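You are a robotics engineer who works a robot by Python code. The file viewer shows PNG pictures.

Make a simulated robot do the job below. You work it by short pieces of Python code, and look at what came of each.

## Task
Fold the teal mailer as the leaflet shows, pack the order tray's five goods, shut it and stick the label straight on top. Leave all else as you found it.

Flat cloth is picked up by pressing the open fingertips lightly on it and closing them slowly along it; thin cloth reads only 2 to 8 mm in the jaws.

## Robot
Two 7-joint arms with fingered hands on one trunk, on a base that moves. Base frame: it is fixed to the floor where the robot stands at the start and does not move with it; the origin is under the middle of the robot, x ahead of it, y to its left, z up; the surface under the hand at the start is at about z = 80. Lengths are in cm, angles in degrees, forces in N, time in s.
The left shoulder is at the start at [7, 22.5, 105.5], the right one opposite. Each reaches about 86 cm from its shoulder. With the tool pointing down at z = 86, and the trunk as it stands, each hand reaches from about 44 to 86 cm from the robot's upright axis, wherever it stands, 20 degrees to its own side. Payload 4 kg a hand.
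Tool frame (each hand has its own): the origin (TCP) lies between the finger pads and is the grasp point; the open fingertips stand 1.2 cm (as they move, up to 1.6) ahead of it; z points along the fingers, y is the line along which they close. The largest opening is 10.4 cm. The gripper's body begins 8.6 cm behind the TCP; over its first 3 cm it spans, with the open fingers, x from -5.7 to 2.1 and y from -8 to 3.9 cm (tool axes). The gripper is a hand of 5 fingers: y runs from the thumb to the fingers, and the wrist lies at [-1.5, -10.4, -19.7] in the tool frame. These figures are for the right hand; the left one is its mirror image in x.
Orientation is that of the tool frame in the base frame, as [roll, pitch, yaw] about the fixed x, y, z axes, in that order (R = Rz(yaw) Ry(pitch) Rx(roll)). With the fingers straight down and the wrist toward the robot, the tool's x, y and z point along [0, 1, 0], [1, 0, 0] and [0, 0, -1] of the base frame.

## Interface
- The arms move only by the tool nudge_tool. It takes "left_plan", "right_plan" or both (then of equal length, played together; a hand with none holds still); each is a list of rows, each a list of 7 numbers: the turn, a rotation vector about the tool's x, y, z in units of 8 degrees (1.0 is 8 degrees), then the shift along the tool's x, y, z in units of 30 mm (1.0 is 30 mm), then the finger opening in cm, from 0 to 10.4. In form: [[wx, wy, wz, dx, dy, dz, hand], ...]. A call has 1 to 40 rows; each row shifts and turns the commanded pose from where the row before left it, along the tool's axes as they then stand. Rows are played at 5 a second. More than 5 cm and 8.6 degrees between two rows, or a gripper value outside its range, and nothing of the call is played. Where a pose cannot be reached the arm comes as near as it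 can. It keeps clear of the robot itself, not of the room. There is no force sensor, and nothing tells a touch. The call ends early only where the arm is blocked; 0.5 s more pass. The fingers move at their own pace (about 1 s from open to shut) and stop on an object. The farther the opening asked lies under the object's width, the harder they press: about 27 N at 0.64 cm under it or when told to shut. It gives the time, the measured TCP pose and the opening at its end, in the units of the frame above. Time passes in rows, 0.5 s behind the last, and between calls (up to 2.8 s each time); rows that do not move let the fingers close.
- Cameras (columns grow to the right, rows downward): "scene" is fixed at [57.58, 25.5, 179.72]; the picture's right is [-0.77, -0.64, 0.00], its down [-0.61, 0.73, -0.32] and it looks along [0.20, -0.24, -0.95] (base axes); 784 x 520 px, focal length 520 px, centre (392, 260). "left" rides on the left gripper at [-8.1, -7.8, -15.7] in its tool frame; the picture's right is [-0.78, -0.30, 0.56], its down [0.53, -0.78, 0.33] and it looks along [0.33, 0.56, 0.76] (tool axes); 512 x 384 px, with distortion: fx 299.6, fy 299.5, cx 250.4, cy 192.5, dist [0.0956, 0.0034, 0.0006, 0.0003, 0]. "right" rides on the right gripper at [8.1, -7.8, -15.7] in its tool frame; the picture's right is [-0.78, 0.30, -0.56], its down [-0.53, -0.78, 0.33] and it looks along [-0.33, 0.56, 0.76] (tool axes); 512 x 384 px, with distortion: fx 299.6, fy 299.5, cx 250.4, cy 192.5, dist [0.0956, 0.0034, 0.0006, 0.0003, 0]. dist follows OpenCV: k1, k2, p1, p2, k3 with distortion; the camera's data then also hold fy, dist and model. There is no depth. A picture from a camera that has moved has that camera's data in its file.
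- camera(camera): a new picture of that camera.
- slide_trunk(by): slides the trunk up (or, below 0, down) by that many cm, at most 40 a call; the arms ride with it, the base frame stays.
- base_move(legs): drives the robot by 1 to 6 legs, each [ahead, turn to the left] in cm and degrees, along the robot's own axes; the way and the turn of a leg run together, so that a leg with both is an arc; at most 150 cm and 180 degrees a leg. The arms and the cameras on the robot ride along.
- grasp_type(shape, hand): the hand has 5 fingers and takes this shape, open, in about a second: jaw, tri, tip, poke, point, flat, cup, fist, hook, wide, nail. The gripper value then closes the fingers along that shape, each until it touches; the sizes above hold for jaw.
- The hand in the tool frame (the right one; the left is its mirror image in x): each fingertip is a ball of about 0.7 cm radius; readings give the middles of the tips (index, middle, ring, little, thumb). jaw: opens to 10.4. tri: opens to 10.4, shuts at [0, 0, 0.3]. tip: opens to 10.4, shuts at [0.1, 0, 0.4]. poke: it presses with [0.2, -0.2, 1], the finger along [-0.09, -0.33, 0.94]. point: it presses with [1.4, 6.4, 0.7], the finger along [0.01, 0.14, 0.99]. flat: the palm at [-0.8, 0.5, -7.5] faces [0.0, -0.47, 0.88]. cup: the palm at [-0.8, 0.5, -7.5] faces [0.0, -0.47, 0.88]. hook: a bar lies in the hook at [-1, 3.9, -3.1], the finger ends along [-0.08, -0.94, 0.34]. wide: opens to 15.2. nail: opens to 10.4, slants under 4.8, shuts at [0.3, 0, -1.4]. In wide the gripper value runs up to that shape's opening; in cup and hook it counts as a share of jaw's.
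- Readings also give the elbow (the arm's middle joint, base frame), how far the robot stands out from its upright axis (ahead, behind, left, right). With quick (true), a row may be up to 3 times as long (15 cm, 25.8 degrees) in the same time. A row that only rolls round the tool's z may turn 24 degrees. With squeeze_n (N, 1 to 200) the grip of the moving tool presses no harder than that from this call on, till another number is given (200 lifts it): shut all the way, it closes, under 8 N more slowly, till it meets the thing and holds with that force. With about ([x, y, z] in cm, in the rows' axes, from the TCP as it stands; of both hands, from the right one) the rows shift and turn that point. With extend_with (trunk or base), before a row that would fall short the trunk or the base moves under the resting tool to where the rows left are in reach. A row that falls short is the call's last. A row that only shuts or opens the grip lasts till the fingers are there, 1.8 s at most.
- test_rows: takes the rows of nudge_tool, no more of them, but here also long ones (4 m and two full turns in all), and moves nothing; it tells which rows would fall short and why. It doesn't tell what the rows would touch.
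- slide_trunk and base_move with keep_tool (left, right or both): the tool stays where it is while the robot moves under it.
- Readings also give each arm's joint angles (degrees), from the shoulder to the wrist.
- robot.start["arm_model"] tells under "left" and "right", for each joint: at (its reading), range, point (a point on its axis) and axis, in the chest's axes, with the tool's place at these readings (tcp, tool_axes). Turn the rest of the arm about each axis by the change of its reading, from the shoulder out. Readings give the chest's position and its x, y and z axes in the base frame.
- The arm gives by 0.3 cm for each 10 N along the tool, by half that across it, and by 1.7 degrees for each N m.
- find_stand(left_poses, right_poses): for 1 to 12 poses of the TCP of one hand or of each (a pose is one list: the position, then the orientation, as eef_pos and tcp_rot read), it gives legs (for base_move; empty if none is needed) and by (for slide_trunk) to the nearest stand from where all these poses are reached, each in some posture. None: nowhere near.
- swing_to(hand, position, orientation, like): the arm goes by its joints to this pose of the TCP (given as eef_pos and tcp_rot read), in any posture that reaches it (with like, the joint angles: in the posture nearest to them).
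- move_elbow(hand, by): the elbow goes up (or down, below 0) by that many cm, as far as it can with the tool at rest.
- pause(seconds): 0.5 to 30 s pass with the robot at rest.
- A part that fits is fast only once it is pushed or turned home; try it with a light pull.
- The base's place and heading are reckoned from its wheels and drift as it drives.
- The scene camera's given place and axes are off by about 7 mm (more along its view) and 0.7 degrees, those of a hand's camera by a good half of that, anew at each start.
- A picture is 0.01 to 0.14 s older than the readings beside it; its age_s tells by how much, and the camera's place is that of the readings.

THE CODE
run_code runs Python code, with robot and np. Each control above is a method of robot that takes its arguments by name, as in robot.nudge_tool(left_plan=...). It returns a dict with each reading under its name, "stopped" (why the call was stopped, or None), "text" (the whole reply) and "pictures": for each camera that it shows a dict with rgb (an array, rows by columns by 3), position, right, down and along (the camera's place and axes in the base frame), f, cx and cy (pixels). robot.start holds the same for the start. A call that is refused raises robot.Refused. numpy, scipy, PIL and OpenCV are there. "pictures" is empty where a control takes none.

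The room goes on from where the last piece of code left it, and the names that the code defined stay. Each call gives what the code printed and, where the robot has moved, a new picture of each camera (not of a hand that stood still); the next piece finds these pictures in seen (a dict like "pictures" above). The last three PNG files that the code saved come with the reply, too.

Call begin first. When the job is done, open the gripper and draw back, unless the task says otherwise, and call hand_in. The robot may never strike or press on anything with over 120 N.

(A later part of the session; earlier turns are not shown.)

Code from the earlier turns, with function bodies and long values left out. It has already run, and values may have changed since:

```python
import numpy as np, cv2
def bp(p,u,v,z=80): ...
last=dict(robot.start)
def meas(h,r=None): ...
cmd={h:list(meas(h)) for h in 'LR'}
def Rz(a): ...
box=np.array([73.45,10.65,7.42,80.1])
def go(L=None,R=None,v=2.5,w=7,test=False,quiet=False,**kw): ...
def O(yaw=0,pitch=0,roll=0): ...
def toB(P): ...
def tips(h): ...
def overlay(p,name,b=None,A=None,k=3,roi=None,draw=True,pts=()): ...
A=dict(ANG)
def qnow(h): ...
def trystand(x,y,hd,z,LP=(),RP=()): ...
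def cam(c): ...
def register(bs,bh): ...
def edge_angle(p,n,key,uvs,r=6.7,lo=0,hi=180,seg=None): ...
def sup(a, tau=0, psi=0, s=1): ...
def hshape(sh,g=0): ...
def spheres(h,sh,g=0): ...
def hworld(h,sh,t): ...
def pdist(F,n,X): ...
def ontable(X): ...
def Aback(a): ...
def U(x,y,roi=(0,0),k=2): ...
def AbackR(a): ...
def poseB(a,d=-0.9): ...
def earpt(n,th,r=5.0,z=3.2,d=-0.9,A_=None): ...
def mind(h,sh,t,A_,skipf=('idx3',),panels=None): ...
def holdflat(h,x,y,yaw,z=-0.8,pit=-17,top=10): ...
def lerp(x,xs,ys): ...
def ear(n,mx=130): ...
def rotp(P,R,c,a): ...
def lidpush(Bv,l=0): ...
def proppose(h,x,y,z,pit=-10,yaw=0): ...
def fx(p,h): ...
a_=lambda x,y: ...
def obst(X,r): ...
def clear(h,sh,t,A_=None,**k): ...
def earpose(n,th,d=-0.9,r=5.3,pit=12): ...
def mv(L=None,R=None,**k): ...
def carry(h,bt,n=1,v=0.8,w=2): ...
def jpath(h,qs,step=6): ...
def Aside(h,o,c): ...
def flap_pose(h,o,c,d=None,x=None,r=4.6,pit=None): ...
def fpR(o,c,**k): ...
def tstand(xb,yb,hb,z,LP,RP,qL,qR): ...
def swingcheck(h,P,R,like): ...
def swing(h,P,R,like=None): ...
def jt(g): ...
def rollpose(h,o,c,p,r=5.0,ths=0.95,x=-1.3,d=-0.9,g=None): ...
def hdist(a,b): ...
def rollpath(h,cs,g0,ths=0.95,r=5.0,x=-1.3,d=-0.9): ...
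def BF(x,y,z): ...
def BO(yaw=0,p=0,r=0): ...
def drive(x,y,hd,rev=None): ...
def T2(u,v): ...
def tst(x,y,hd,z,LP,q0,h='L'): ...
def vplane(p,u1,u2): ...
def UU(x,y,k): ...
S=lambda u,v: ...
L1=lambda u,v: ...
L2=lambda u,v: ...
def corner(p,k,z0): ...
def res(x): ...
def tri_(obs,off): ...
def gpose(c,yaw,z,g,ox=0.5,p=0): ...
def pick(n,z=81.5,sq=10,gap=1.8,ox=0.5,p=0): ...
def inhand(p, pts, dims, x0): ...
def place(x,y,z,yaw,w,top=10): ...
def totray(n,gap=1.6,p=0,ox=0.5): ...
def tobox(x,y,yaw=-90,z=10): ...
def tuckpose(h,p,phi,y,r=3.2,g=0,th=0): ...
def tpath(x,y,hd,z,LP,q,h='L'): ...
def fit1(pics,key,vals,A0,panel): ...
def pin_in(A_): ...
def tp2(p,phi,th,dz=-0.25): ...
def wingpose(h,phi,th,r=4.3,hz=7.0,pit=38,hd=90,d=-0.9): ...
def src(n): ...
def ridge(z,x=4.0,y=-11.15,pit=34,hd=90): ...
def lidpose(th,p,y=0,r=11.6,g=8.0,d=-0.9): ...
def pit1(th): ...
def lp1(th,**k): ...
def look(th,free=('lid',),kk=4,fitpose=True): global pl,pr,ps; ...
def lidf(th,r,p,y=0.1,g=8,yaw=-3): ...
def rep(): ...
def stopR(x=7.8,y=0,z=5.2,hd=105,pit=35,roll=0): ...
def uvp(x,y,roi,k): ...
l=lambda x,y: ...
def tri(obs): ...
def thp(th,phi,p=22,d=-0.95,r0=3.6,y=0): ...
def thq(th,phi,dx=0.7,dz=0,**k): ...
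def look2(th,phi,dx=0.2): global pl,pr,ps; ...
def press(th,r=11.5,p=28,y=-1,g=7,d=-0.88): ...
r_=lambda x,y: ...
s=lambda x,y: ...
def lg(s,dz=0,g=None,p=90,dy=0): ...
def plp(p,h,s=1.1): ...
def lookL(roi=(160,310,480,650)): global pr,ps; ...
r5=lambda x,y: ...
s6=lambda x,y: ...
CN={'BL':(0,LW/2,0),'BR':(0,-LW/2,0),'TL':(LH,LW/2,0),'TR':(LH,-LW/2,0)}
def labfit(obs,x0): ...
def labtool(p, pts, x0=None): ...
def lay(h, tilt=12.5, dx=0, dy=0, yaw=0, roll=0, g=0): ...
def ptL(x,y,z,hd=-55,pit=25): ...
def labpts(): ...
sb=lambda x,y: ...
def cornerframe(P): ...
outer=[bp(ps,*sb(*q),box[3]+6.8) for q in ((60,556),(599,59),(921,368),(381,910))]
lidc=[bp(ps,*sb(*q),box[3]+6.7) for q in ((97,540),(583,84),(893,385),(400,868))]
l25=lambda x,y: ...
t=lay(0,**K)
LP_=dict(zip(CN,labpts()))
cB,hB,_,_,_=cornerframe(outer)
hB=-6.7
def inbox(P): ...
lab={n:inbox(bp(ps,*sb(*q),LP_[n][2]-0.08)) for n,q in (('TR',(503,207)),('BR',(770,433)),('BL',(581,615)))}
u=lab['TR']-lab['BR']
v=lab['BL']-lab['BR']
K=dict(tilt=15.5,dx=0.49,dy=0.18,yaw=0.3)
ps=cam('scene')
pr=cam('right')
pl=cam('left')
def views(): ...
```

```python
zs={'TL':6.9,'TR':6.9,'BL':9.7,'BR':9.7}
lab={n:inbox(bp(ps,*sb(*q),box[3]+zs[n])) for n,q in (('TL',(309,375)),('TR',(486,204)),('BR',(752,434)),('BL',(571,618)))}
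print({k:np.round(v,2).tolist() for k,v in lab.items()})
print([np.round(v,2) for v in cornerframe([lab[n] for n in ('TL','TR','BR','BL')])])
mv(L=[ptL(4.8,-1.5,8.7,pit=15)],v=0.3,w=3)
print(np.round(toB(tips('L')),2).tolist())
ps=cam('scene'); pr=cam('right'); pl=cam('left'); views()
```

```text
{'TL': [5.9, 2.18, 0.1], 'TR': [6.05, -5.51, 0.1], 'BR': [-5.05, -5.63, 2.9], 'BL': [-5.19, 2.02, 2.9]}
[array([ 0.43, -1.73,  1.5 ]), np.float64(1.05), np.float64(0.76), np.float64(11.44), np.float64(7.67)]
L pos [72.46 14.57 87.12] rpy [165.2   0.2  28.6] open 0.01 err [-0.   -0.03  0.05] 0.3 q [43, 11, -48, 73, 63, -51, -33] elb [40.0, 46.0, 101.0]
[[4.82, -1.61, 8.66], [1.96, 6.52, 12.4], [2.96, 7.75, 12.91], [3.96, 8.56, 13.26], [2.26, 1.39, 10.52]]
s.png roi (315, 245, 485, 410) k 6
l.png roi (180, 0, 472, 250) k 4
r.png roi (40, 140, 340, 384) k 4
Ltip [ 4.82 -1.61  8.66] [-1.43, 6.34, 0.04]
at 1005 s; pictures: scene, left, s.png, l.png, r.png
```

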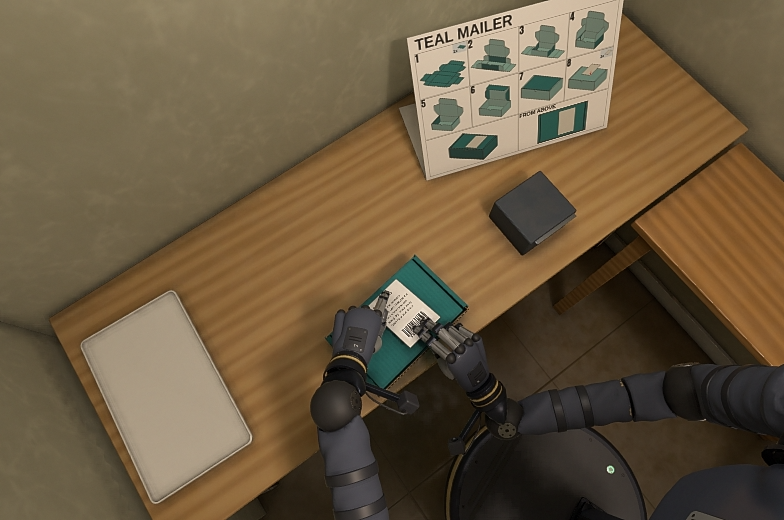

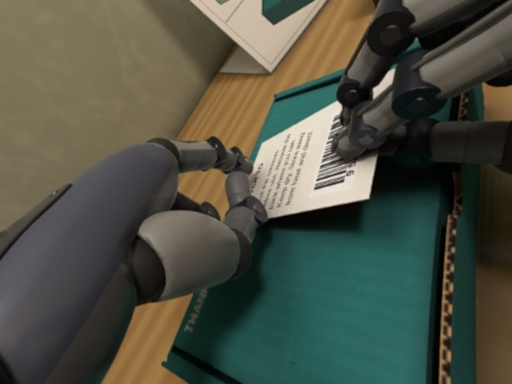

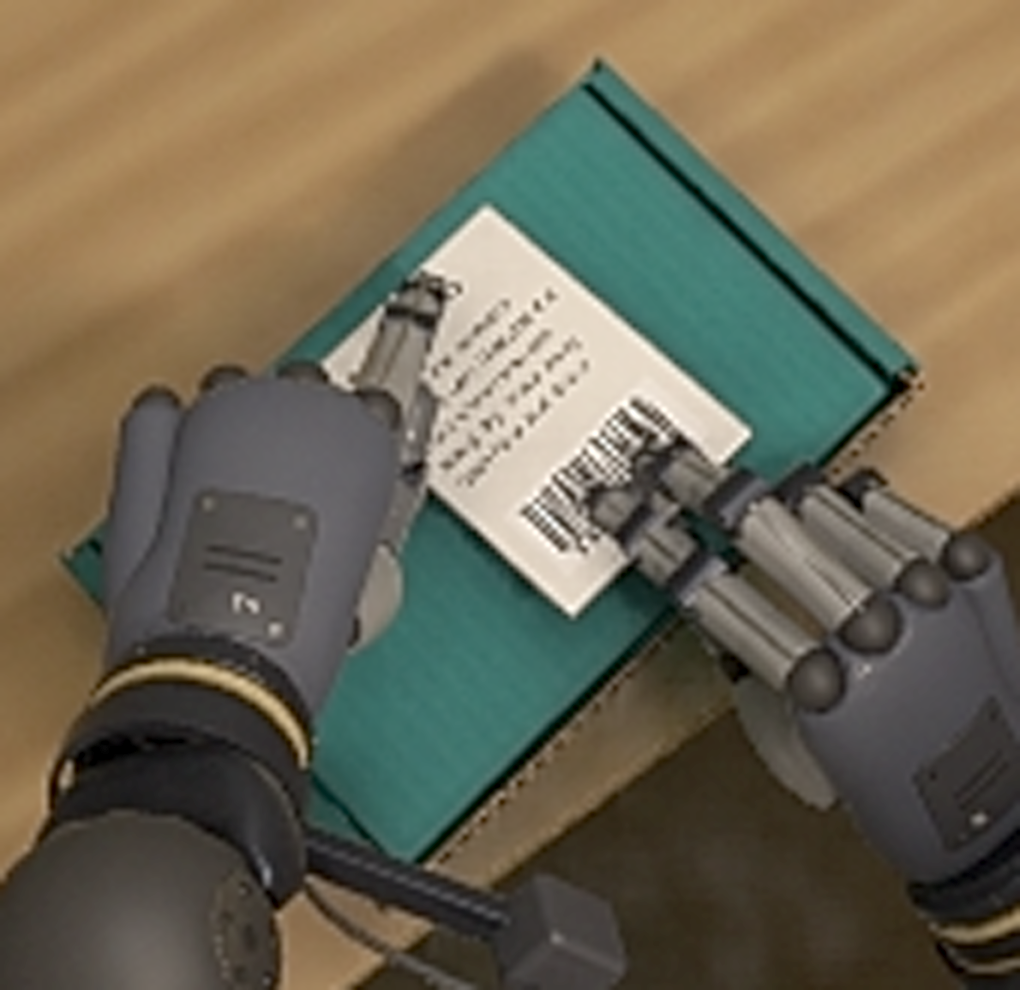

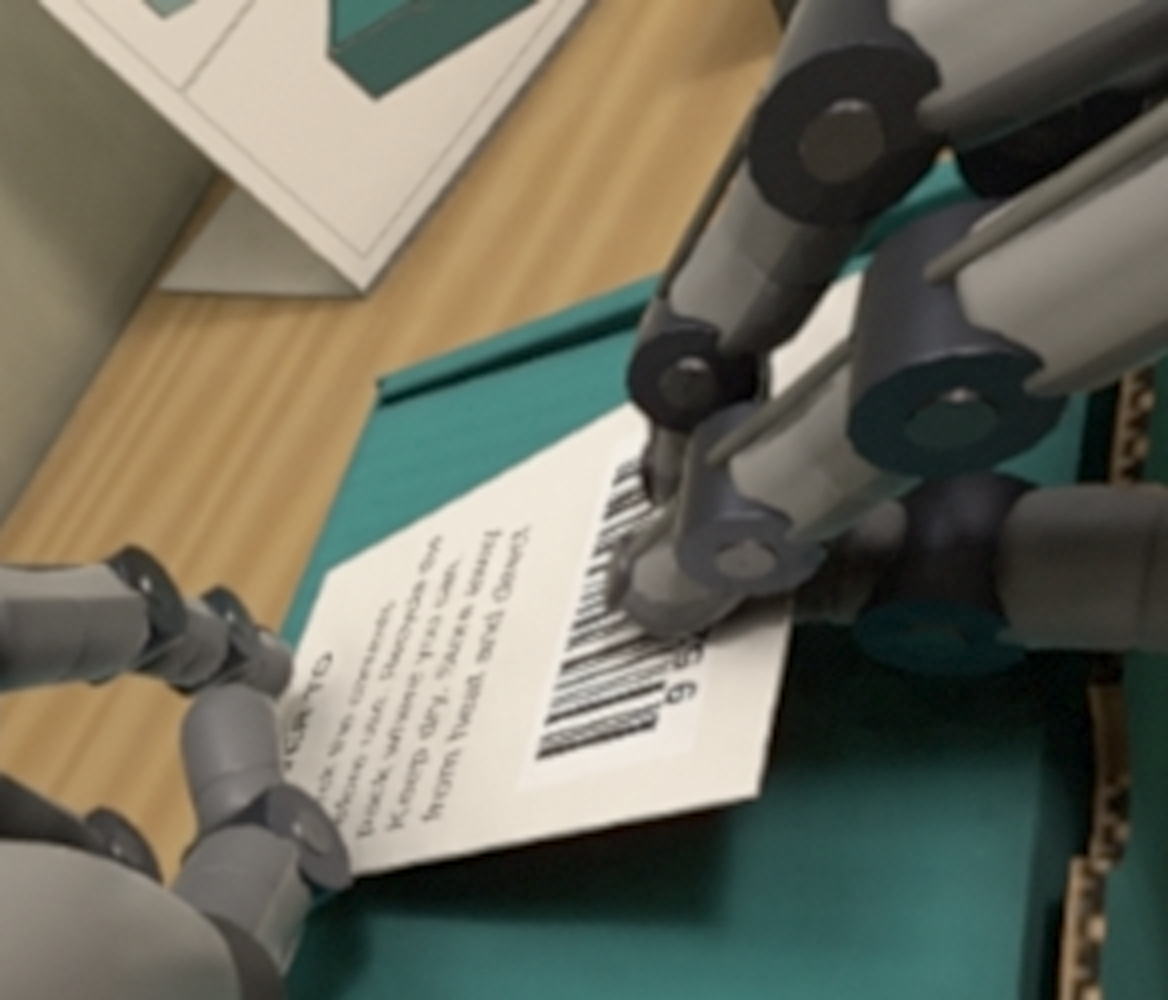

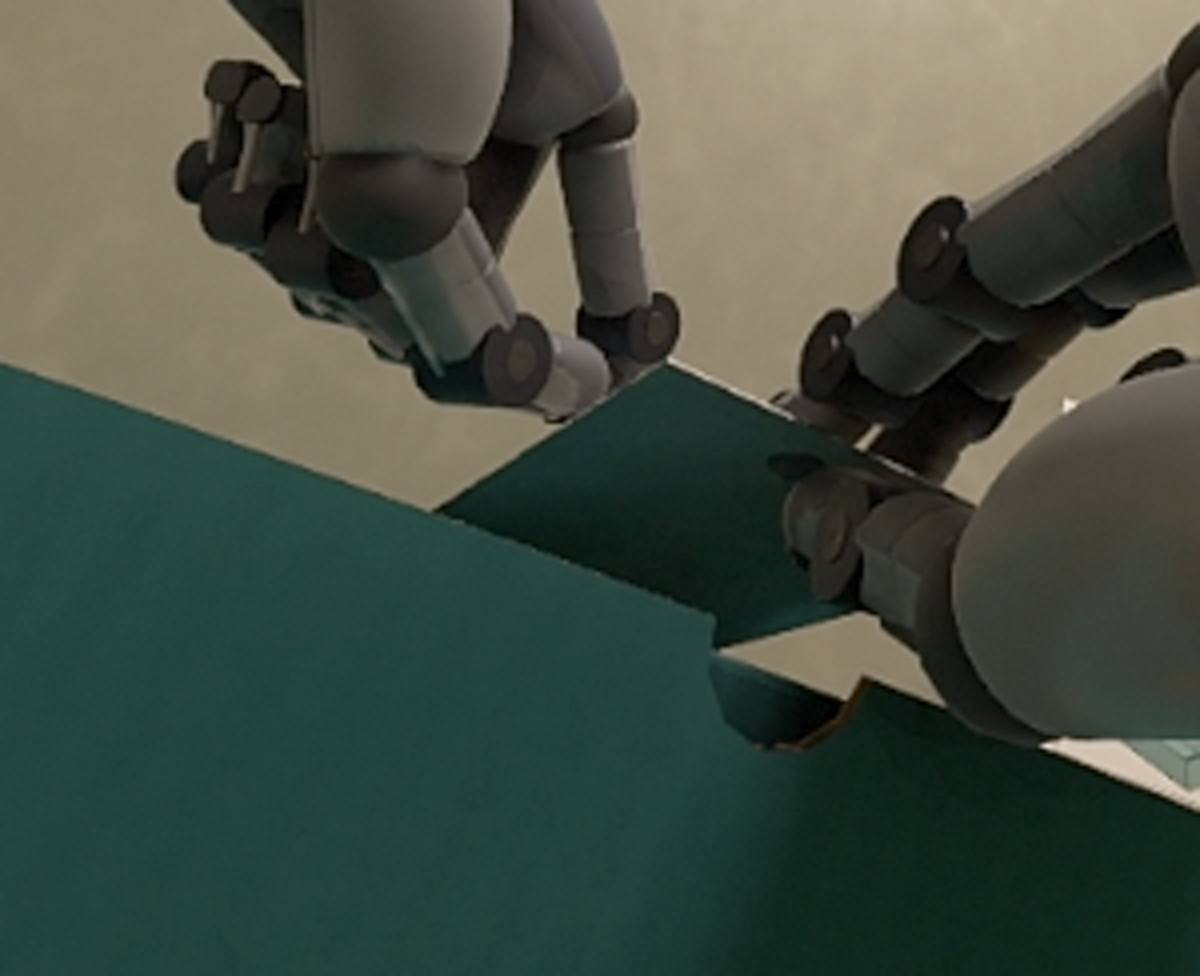

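```python
K=dict(tilt=15.5,dx=0.36,dy=-0.02,yaw=-0.4)
mv(R=[lay(0.35,**K),lay(0.35,**K),lay(0.1,**K)],v=0.2,w=1)
ps=cam('scene'); overlay(ps,'s0.png',A=A,k=6,roi=(315,245,485,410),draw=False)
for z in (8.25,8.05,7.85):
    mv(L=[ptL(4.75,-1.6,z,pit=15)],v=0.2,quiet=True)
    print(z,np.round(toB(tips('L')[0]),2),last['left_fingertips'][0],np.round(meas('L')[0]-cmd['L'][0],2))
ps=cam('scene'); pr=cam('right'); pl=cam('left'); views()
```

```text
R pos [65.13  9.67 89.84] rpy [99.9 -6.  81.6] open 0.0 err [-0.06  0.29  0.03] 0.3 q [1, 10, -45, 84, -117, -70, 124] elb [24.0, -10.0, 92.0]
s0.png roi (315, 245, 485, 410) k 6
8.25 [ 4.85 -1.83  8.17] [-1.43, 6.34, 0.04] [ 0.07 -0.16  0.01]
8.05 [ 4.67 -1.83  8.04] [-1.43, 6.34, 0.04] [-0.11 -0.14  0.08]
7.85 [ 4.66 -1.71  8.01] [-1.41, 6.29, -0.19] [-0.08 -0.13  0.02]
s.png roi (315, 245, 485, 410) k 6
l.png roi (180, 0, 472, 250) k 4
r.png roi (40, 140, 340, 384) k 4
Ltip [ 4.66 -1.71  8.01] [-1.41, 6.29, -0.19]
at 1010 s; pictures: scene, left, s.png, l.png, r.png
```

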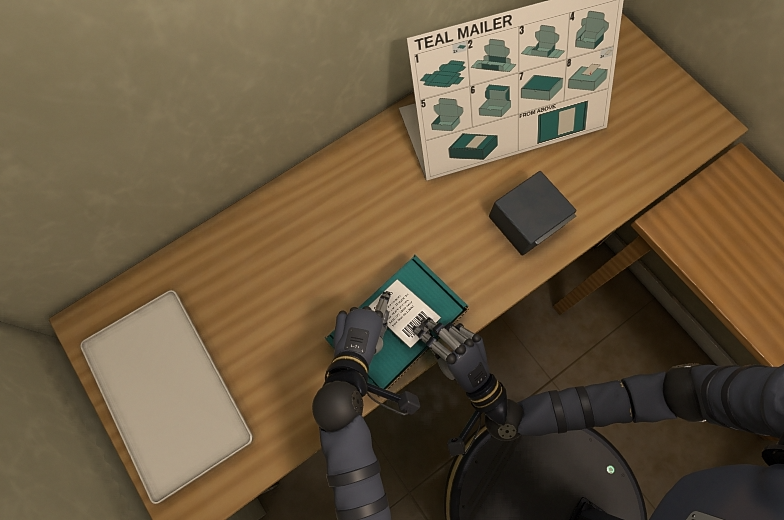

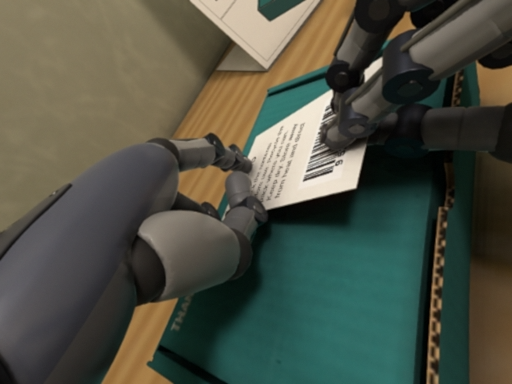

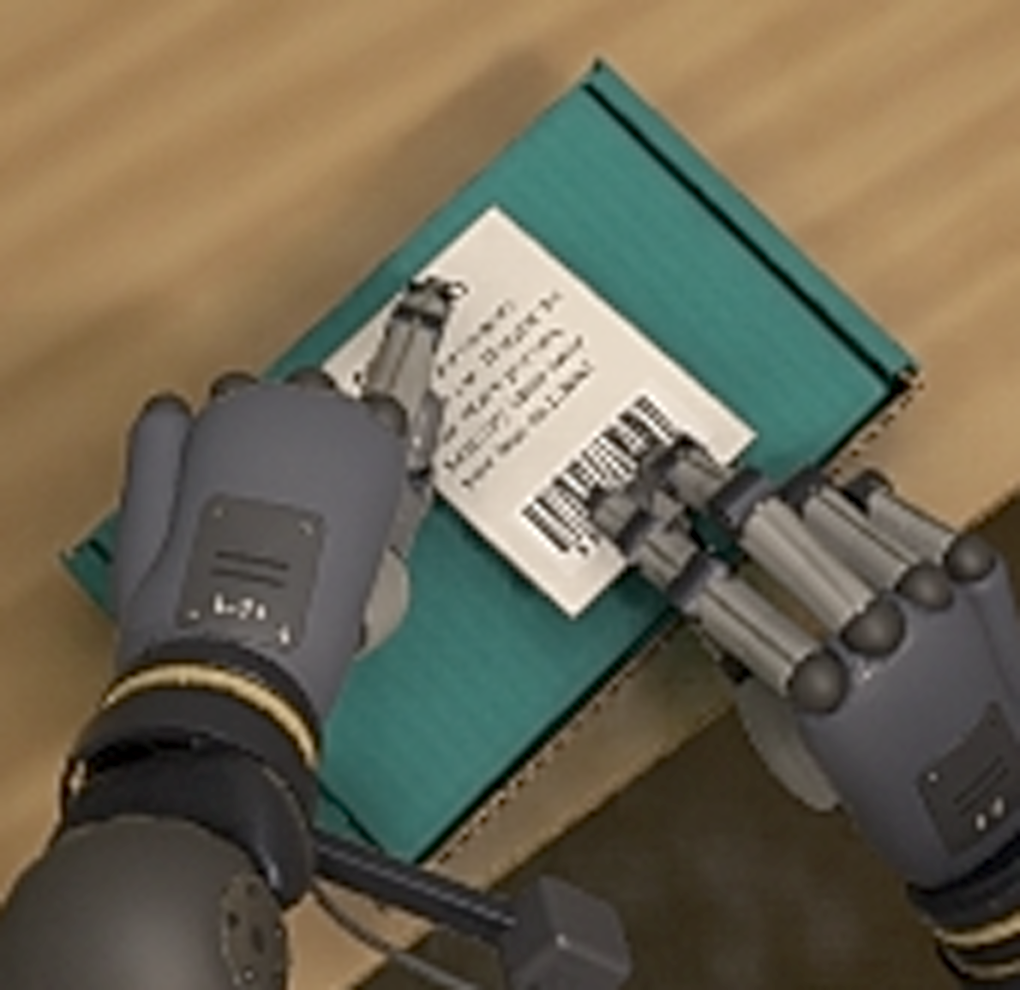

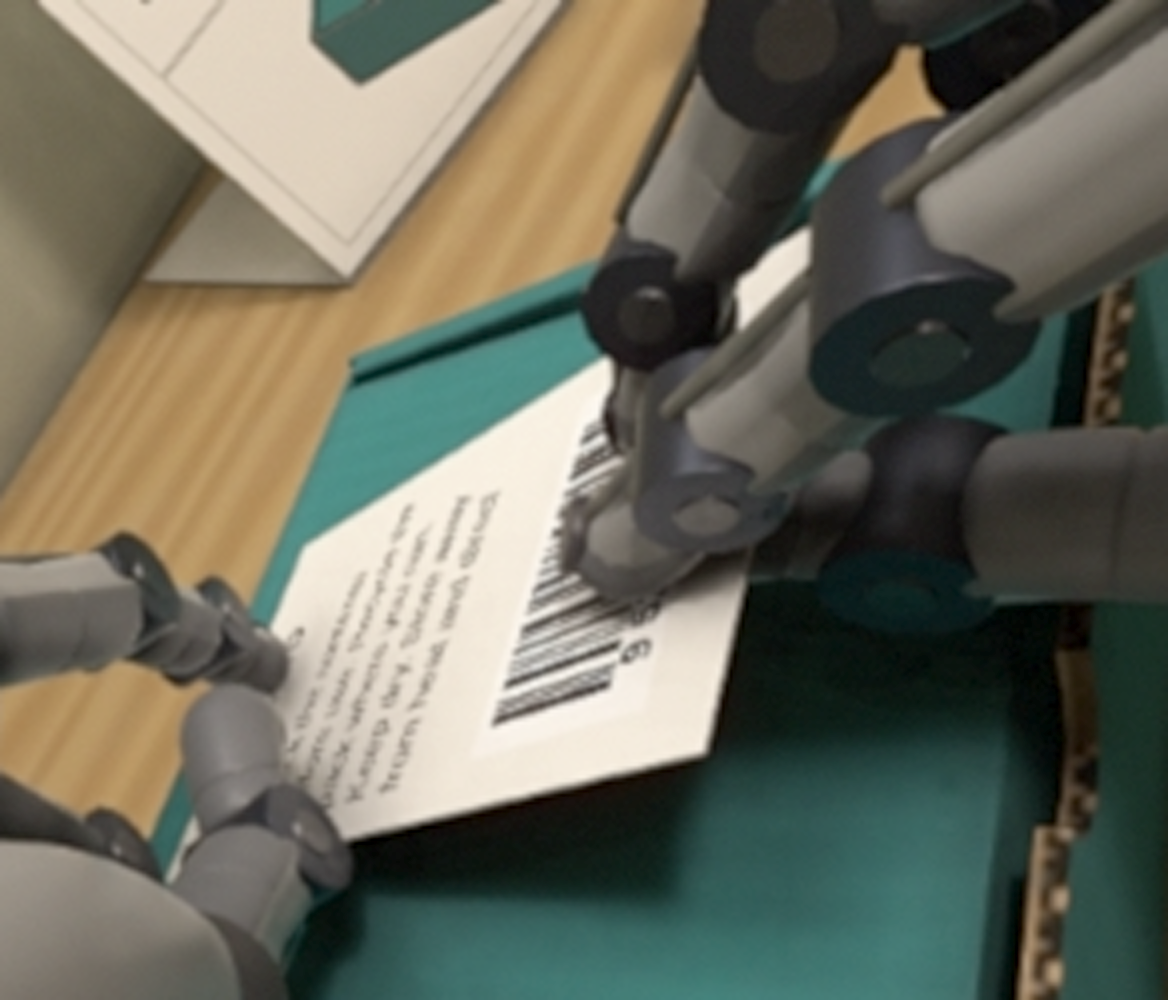

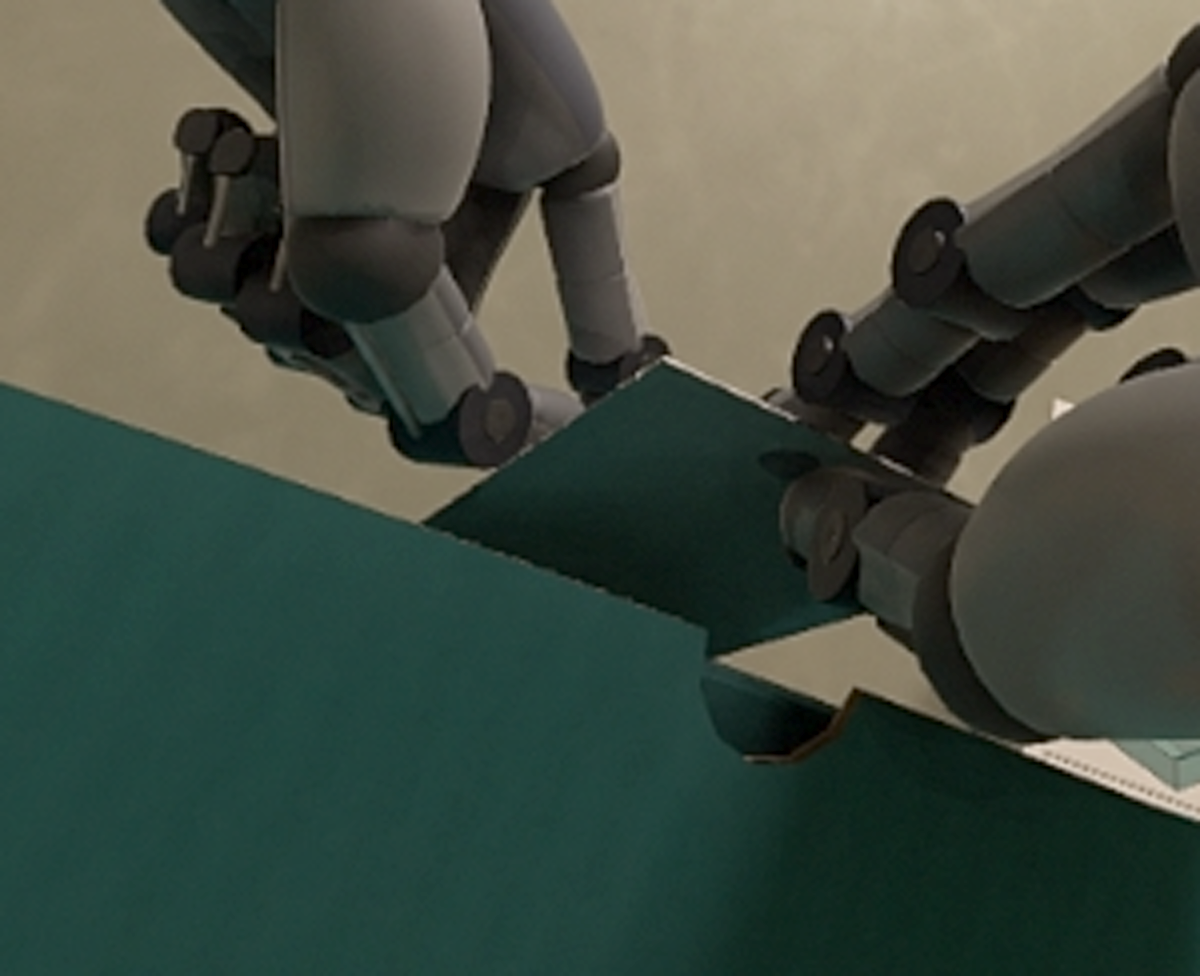

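```python
P0,R0=cmd['R'][0].copy(),cmd['R'][1].copy(); ex=Rz(box[2])[:,0]
go(R=[(P0+[0,0,0.1],None,0.5),(P0+[0,0,0.2],None,0.9),(None,None,0.9),(None,None,0.9)],L=[ptL(4.75,-1.6,7.78,pit=15),ptL(4.75,-1.6,7.7,pit=15)],v=0.3)
print(np.round(last['right_fingertips'],2).tolist())
ps=cam('scene'); pr=cam('right'); pl=cam('left'); views()
```

```text
L pos [72.34 14.34 86.23] rpy [164.7   0.1  28.6] open 0.01 err [-0.06 -0.17  0.16] 0.4 q [42, 11, -48, 72, 64, -50, -35] elb [40.0, 46.0, 101.0]
R pos [65.12  9.56 89.89] rpy [99.8 -6.  81.8] open 0.92 err [-0.07  0.18 -0.12] 0.5 q [1, 10, -45, 84, -117, -69, 123] elb [23.0, -10.0, 92.0]
[[0.89, 0.74, 0.4], [-1.07, 0.96, 0.27], [-2.48, -0.34, -6.46], [-3.75, -0.57, -7.04], [-0.12, -1.17, 0.18]]
s.png roi (315, 245, 485, 410) k 6
l.png roi (180, 0, 472, 250) k 4
r.png roi (40, 140, 340, 384) k 4
Ltip [ 4.7  -1.74  7.83] [-1.38, 6.26, 0.0]
at 1011 s; pictures: scene, right, left, s.png, l.png, r.png
```

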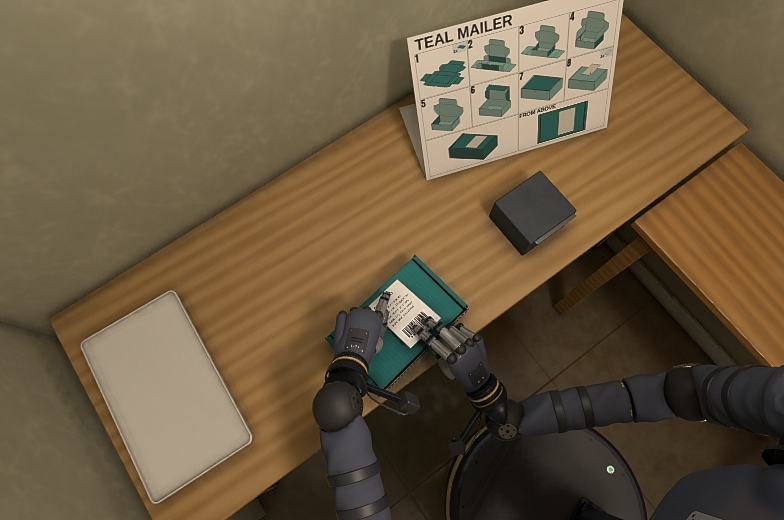

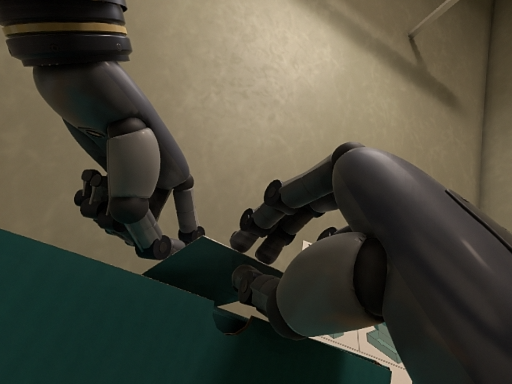

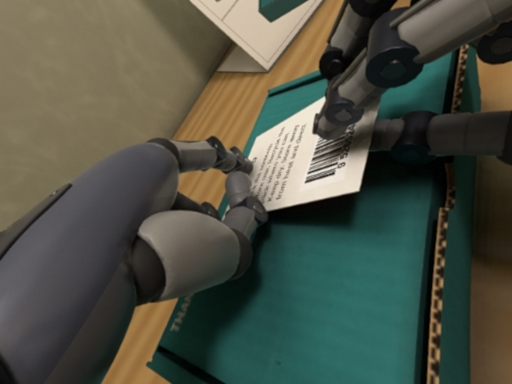

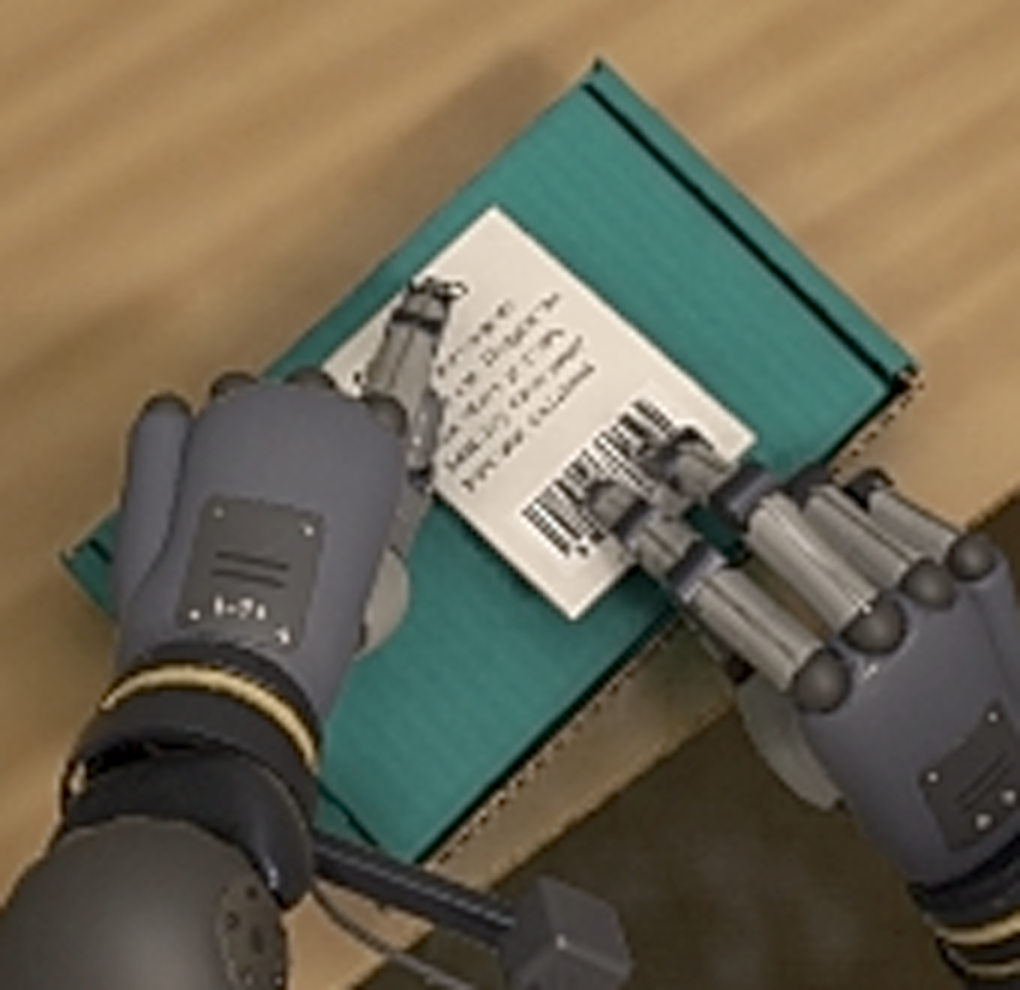

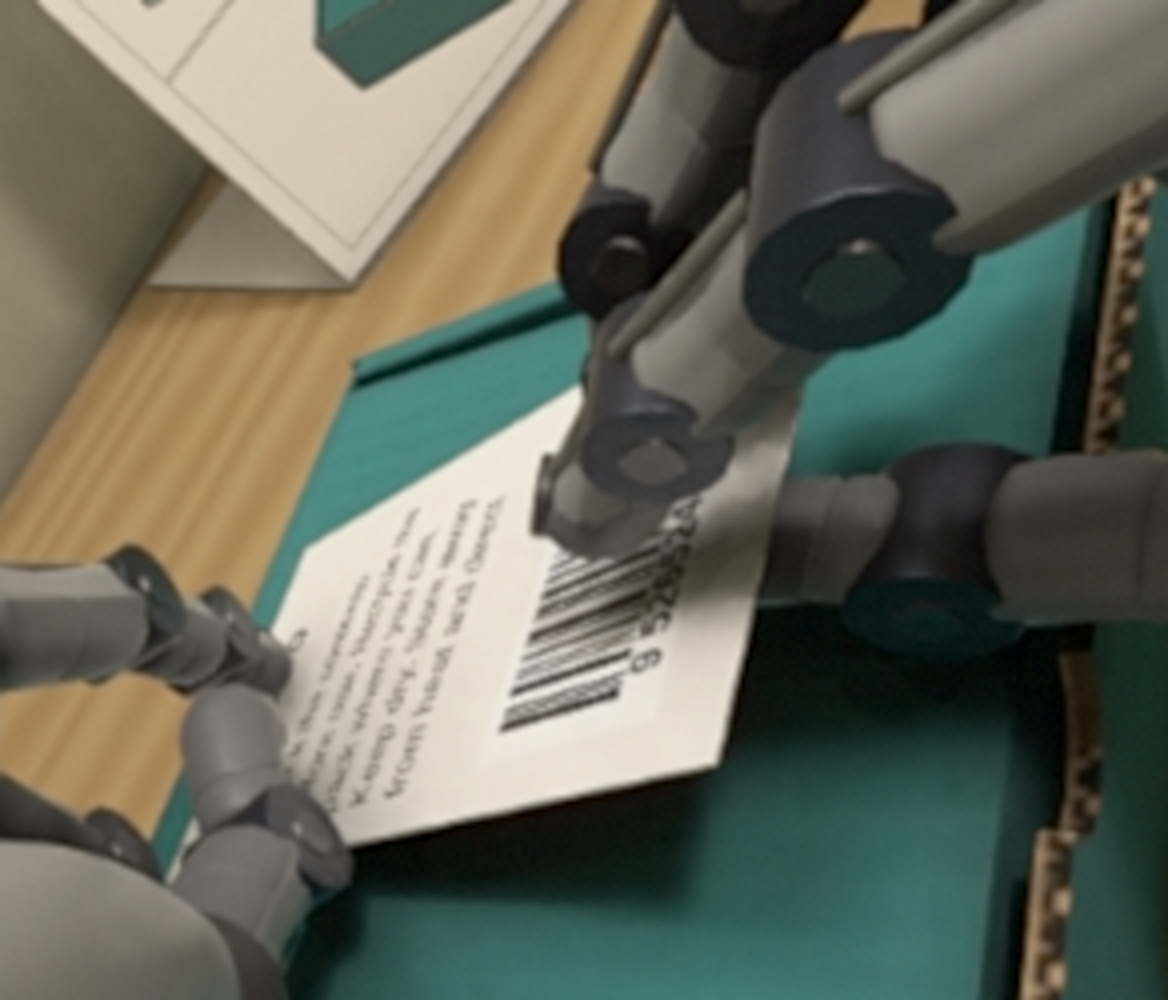

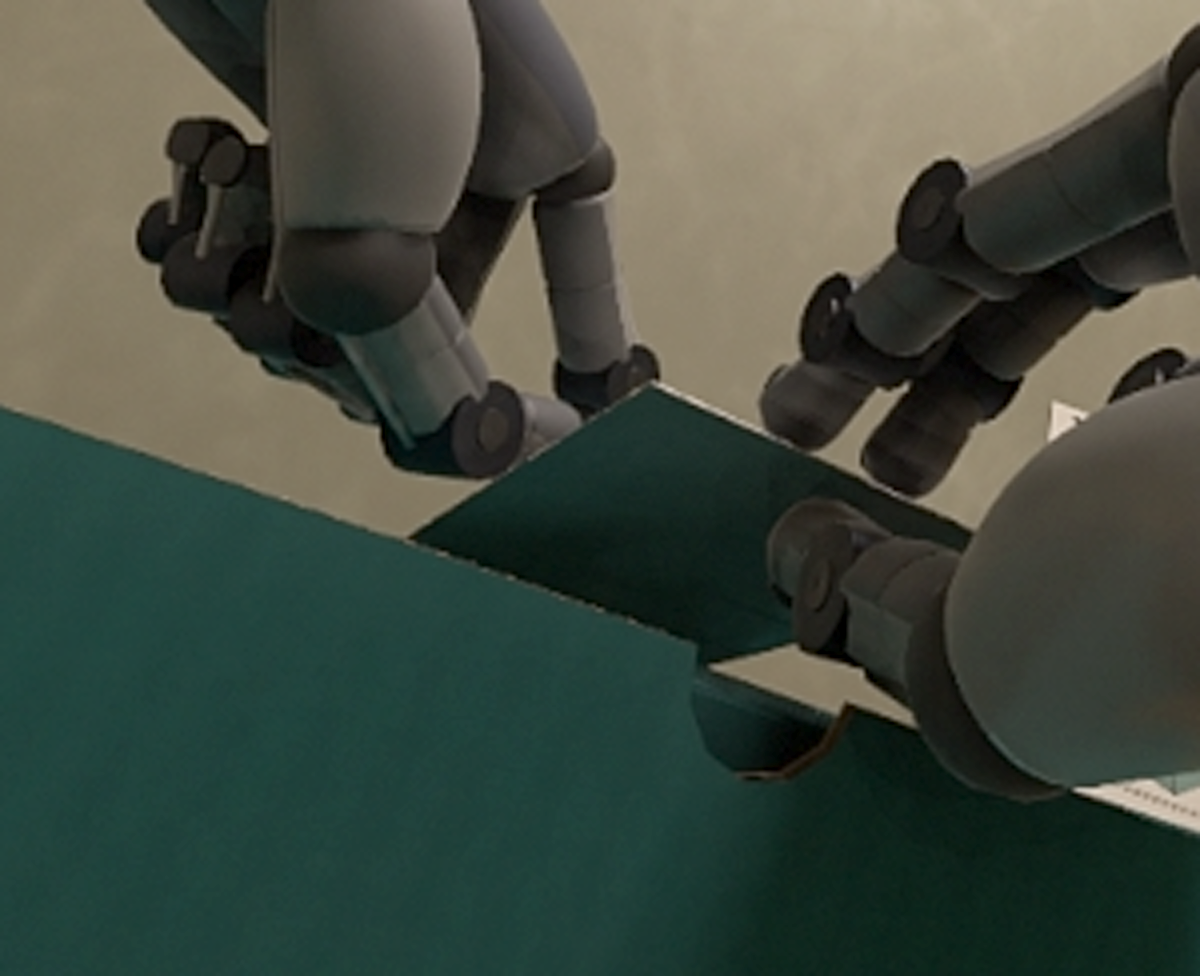

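```python
P0=cmd['R'][0].copy()
go(L=[ptL(4.75,-1.6,7.55,pit=15)],v=0.2,quiet=True)
go(R=[(P0-1.0*ex,None,None),(P0-2.0*ex+[0,0,0.1],None,None),(P0-3.2*ex+[0,0,0.3],None,None)],L=[ptL(4.75,-1.6,7.5,pit=15),ptL(4.75,-1.6,7.4,pit=15),ptL(4.75,-1.6,7.35,pit=15)],v=0.25)
ps=cam('scene'); pr=cam('right'); pl=cam('left'); views()
```

```text
L pos [72.31 14.47 85.96] rpy [164.5   0.3  28.7] open 9.59 err [-0.09 -0.04  0.24] 0.7 q [42, 11, -48, 72, 64, -50, -35] elb [40.0, 45.0, 101.0]
R pos [61.92  9.84 90.41] rpy [99.8 -6.  81.5] open 1.08 err [-0.1   0.09  0.1 ] 0.2 q [-3, 11, -46, 88, -118, -71, 121] elb [21.0, -11.0, 91.0]
s.png roi (315, 245, 485, 410) k 6
l.png roi (180, 0, 472, 250) k 4
r.png roi (40, 140, 340, 384) k 4
Ltip [ 4.67 -1.64  7.57] [-1.4, 6.28, 0.03]
at 1015 s; pictures: scene, right, left, s.png, l.png, r.png
```

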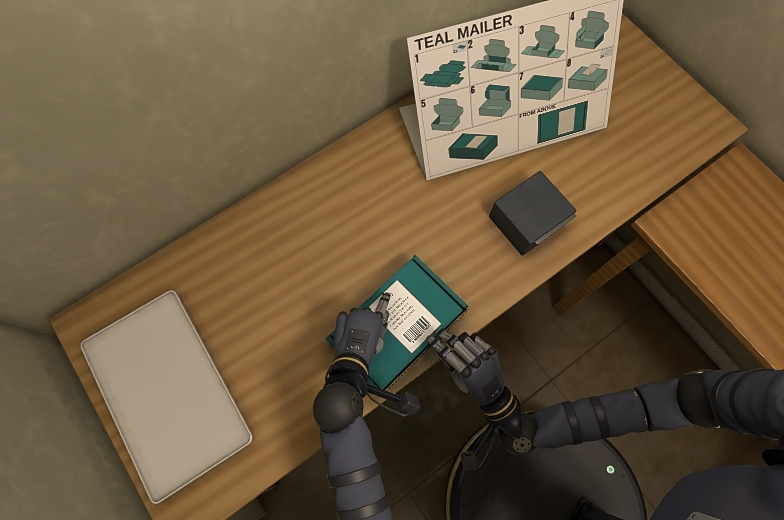

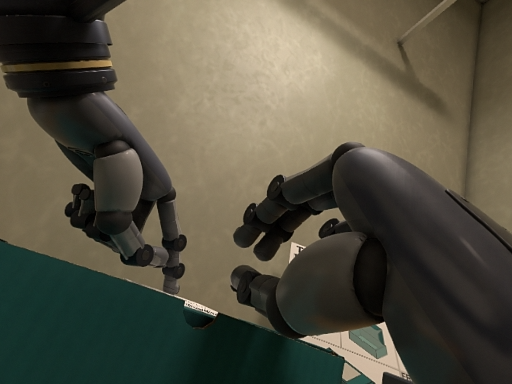

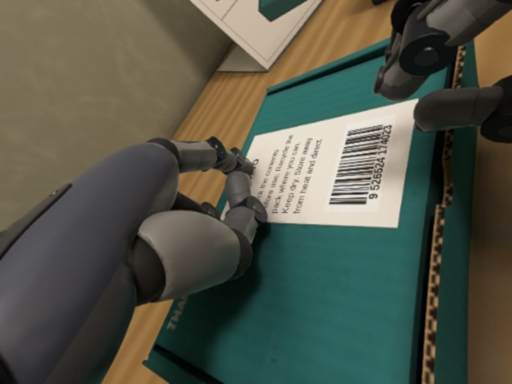

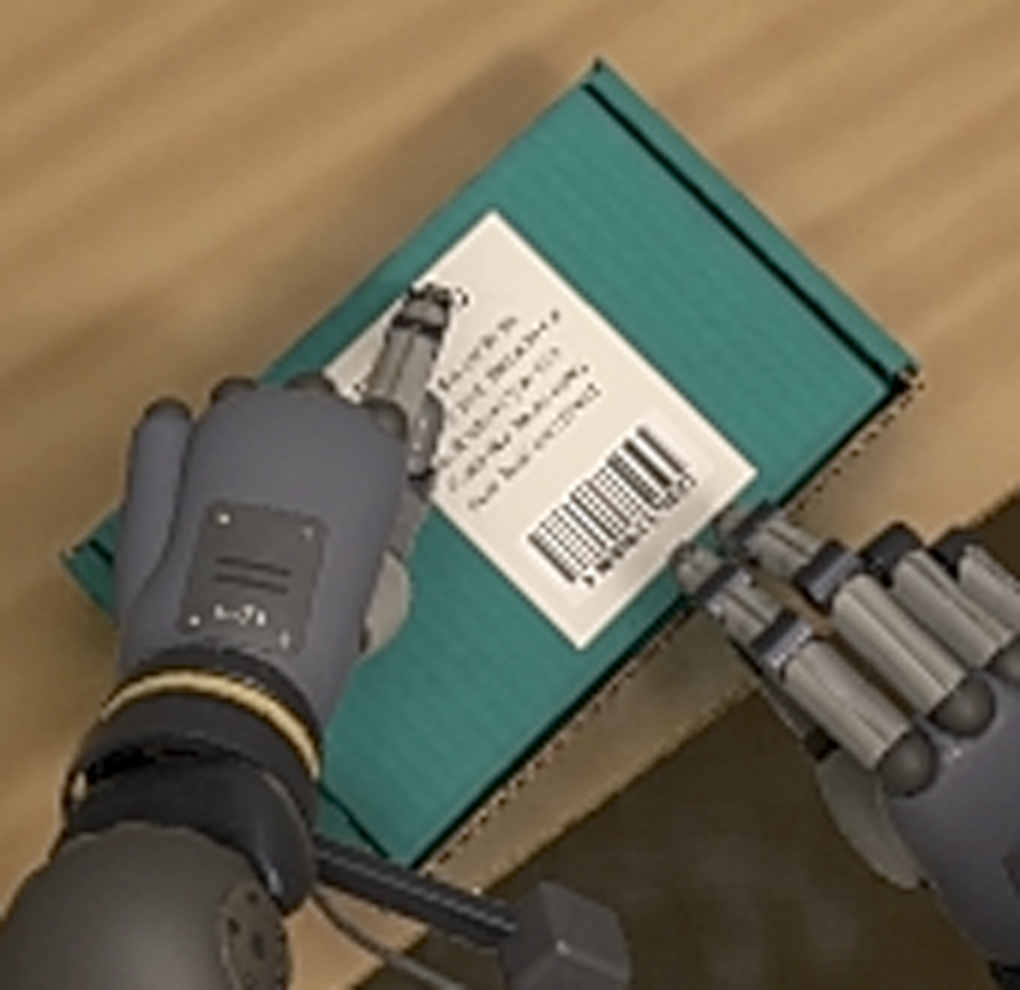

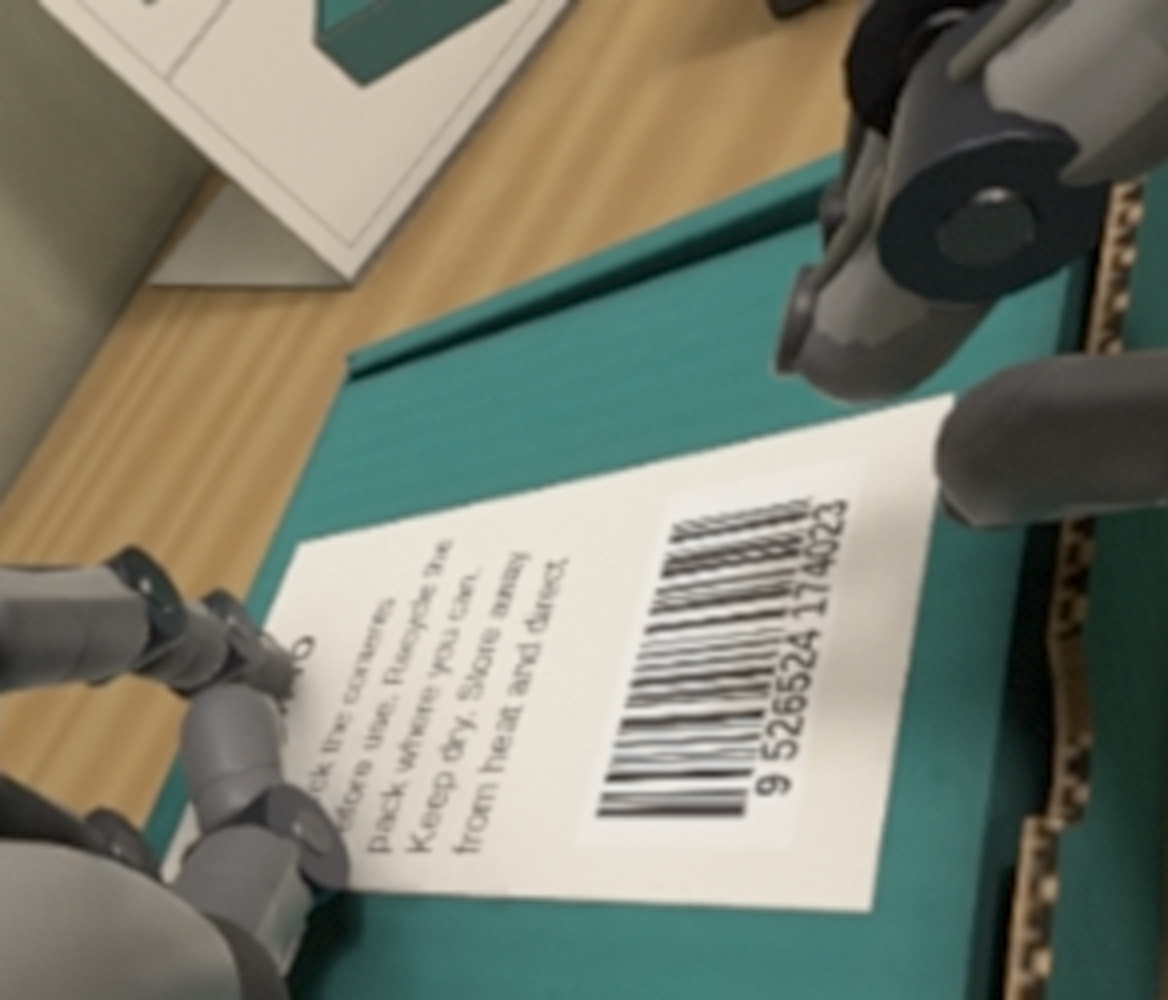

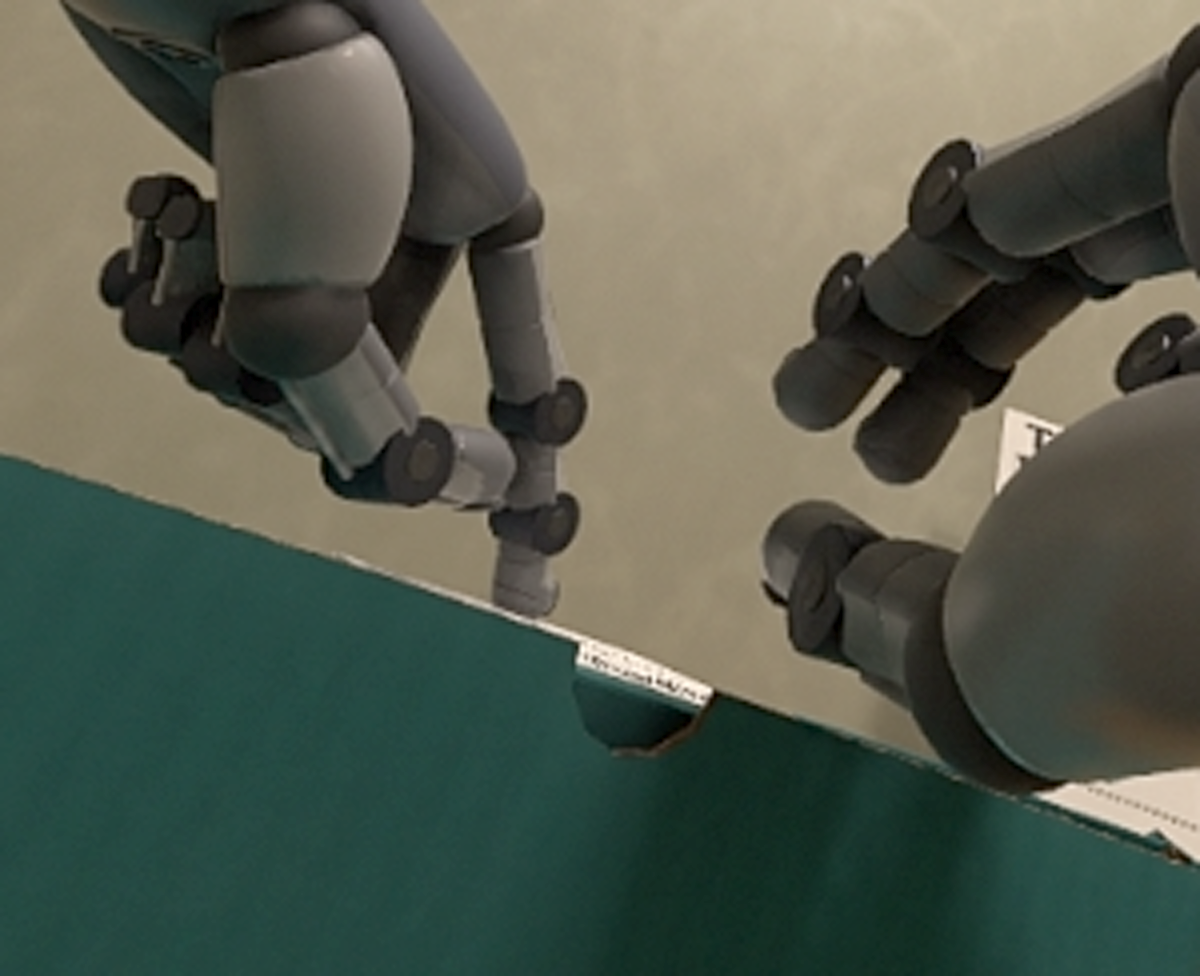

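```python
zs={'TL':6.85,'TR':6.85,'BL':6.6,'BR':6.6}
lab={n:inbox(bp(ps,*sb(*q),box[3]+zs[n])) for n,q in (('TR',(493,209)),('BR',(759,470)),('BL',(579,651)))}
print({k:np.round(v,2).tolist() for k,v in lab.items()})
u=lab['TR']-lab['BR']; v=lab['BL']-lab['BR']; print(np.degrees(np.arctan2(u[1],u[0])),np.degrees(np.arctan2(-v[0],v[1])),np.round((lab['TR']+lab['BL'])/2,2))
P0=cmd['R'][0].copy(); ey=Rz(box[2])[:,1]
mv(R=[(P0-4*ex+[0,0,2],None,2),(P0-8*ex-10*ey+[0,0,6],O(0,70),3)],v=1.5,w=4)
```

```text
{'TR': [5.79, -5.56, 0.05], 'BR': [-5.7, -5.67, -0.2], 'BL': [-5.78, 2.12, -0.2]}
0.5163863166846027 0.6086200467700802 [ 0.   -1.72 -0.08]
R pos [52.95  1.11 96.4 ] rpy [110.1  -0.1  83.5] open 3.13 err [0.03 0.37 0.09] 0.2 q [-25, 30, -39, 125, -106, -61, 104] elb [12.0, -22.0, 97.0]
at 1018 s; pictures: scene, right, left
```

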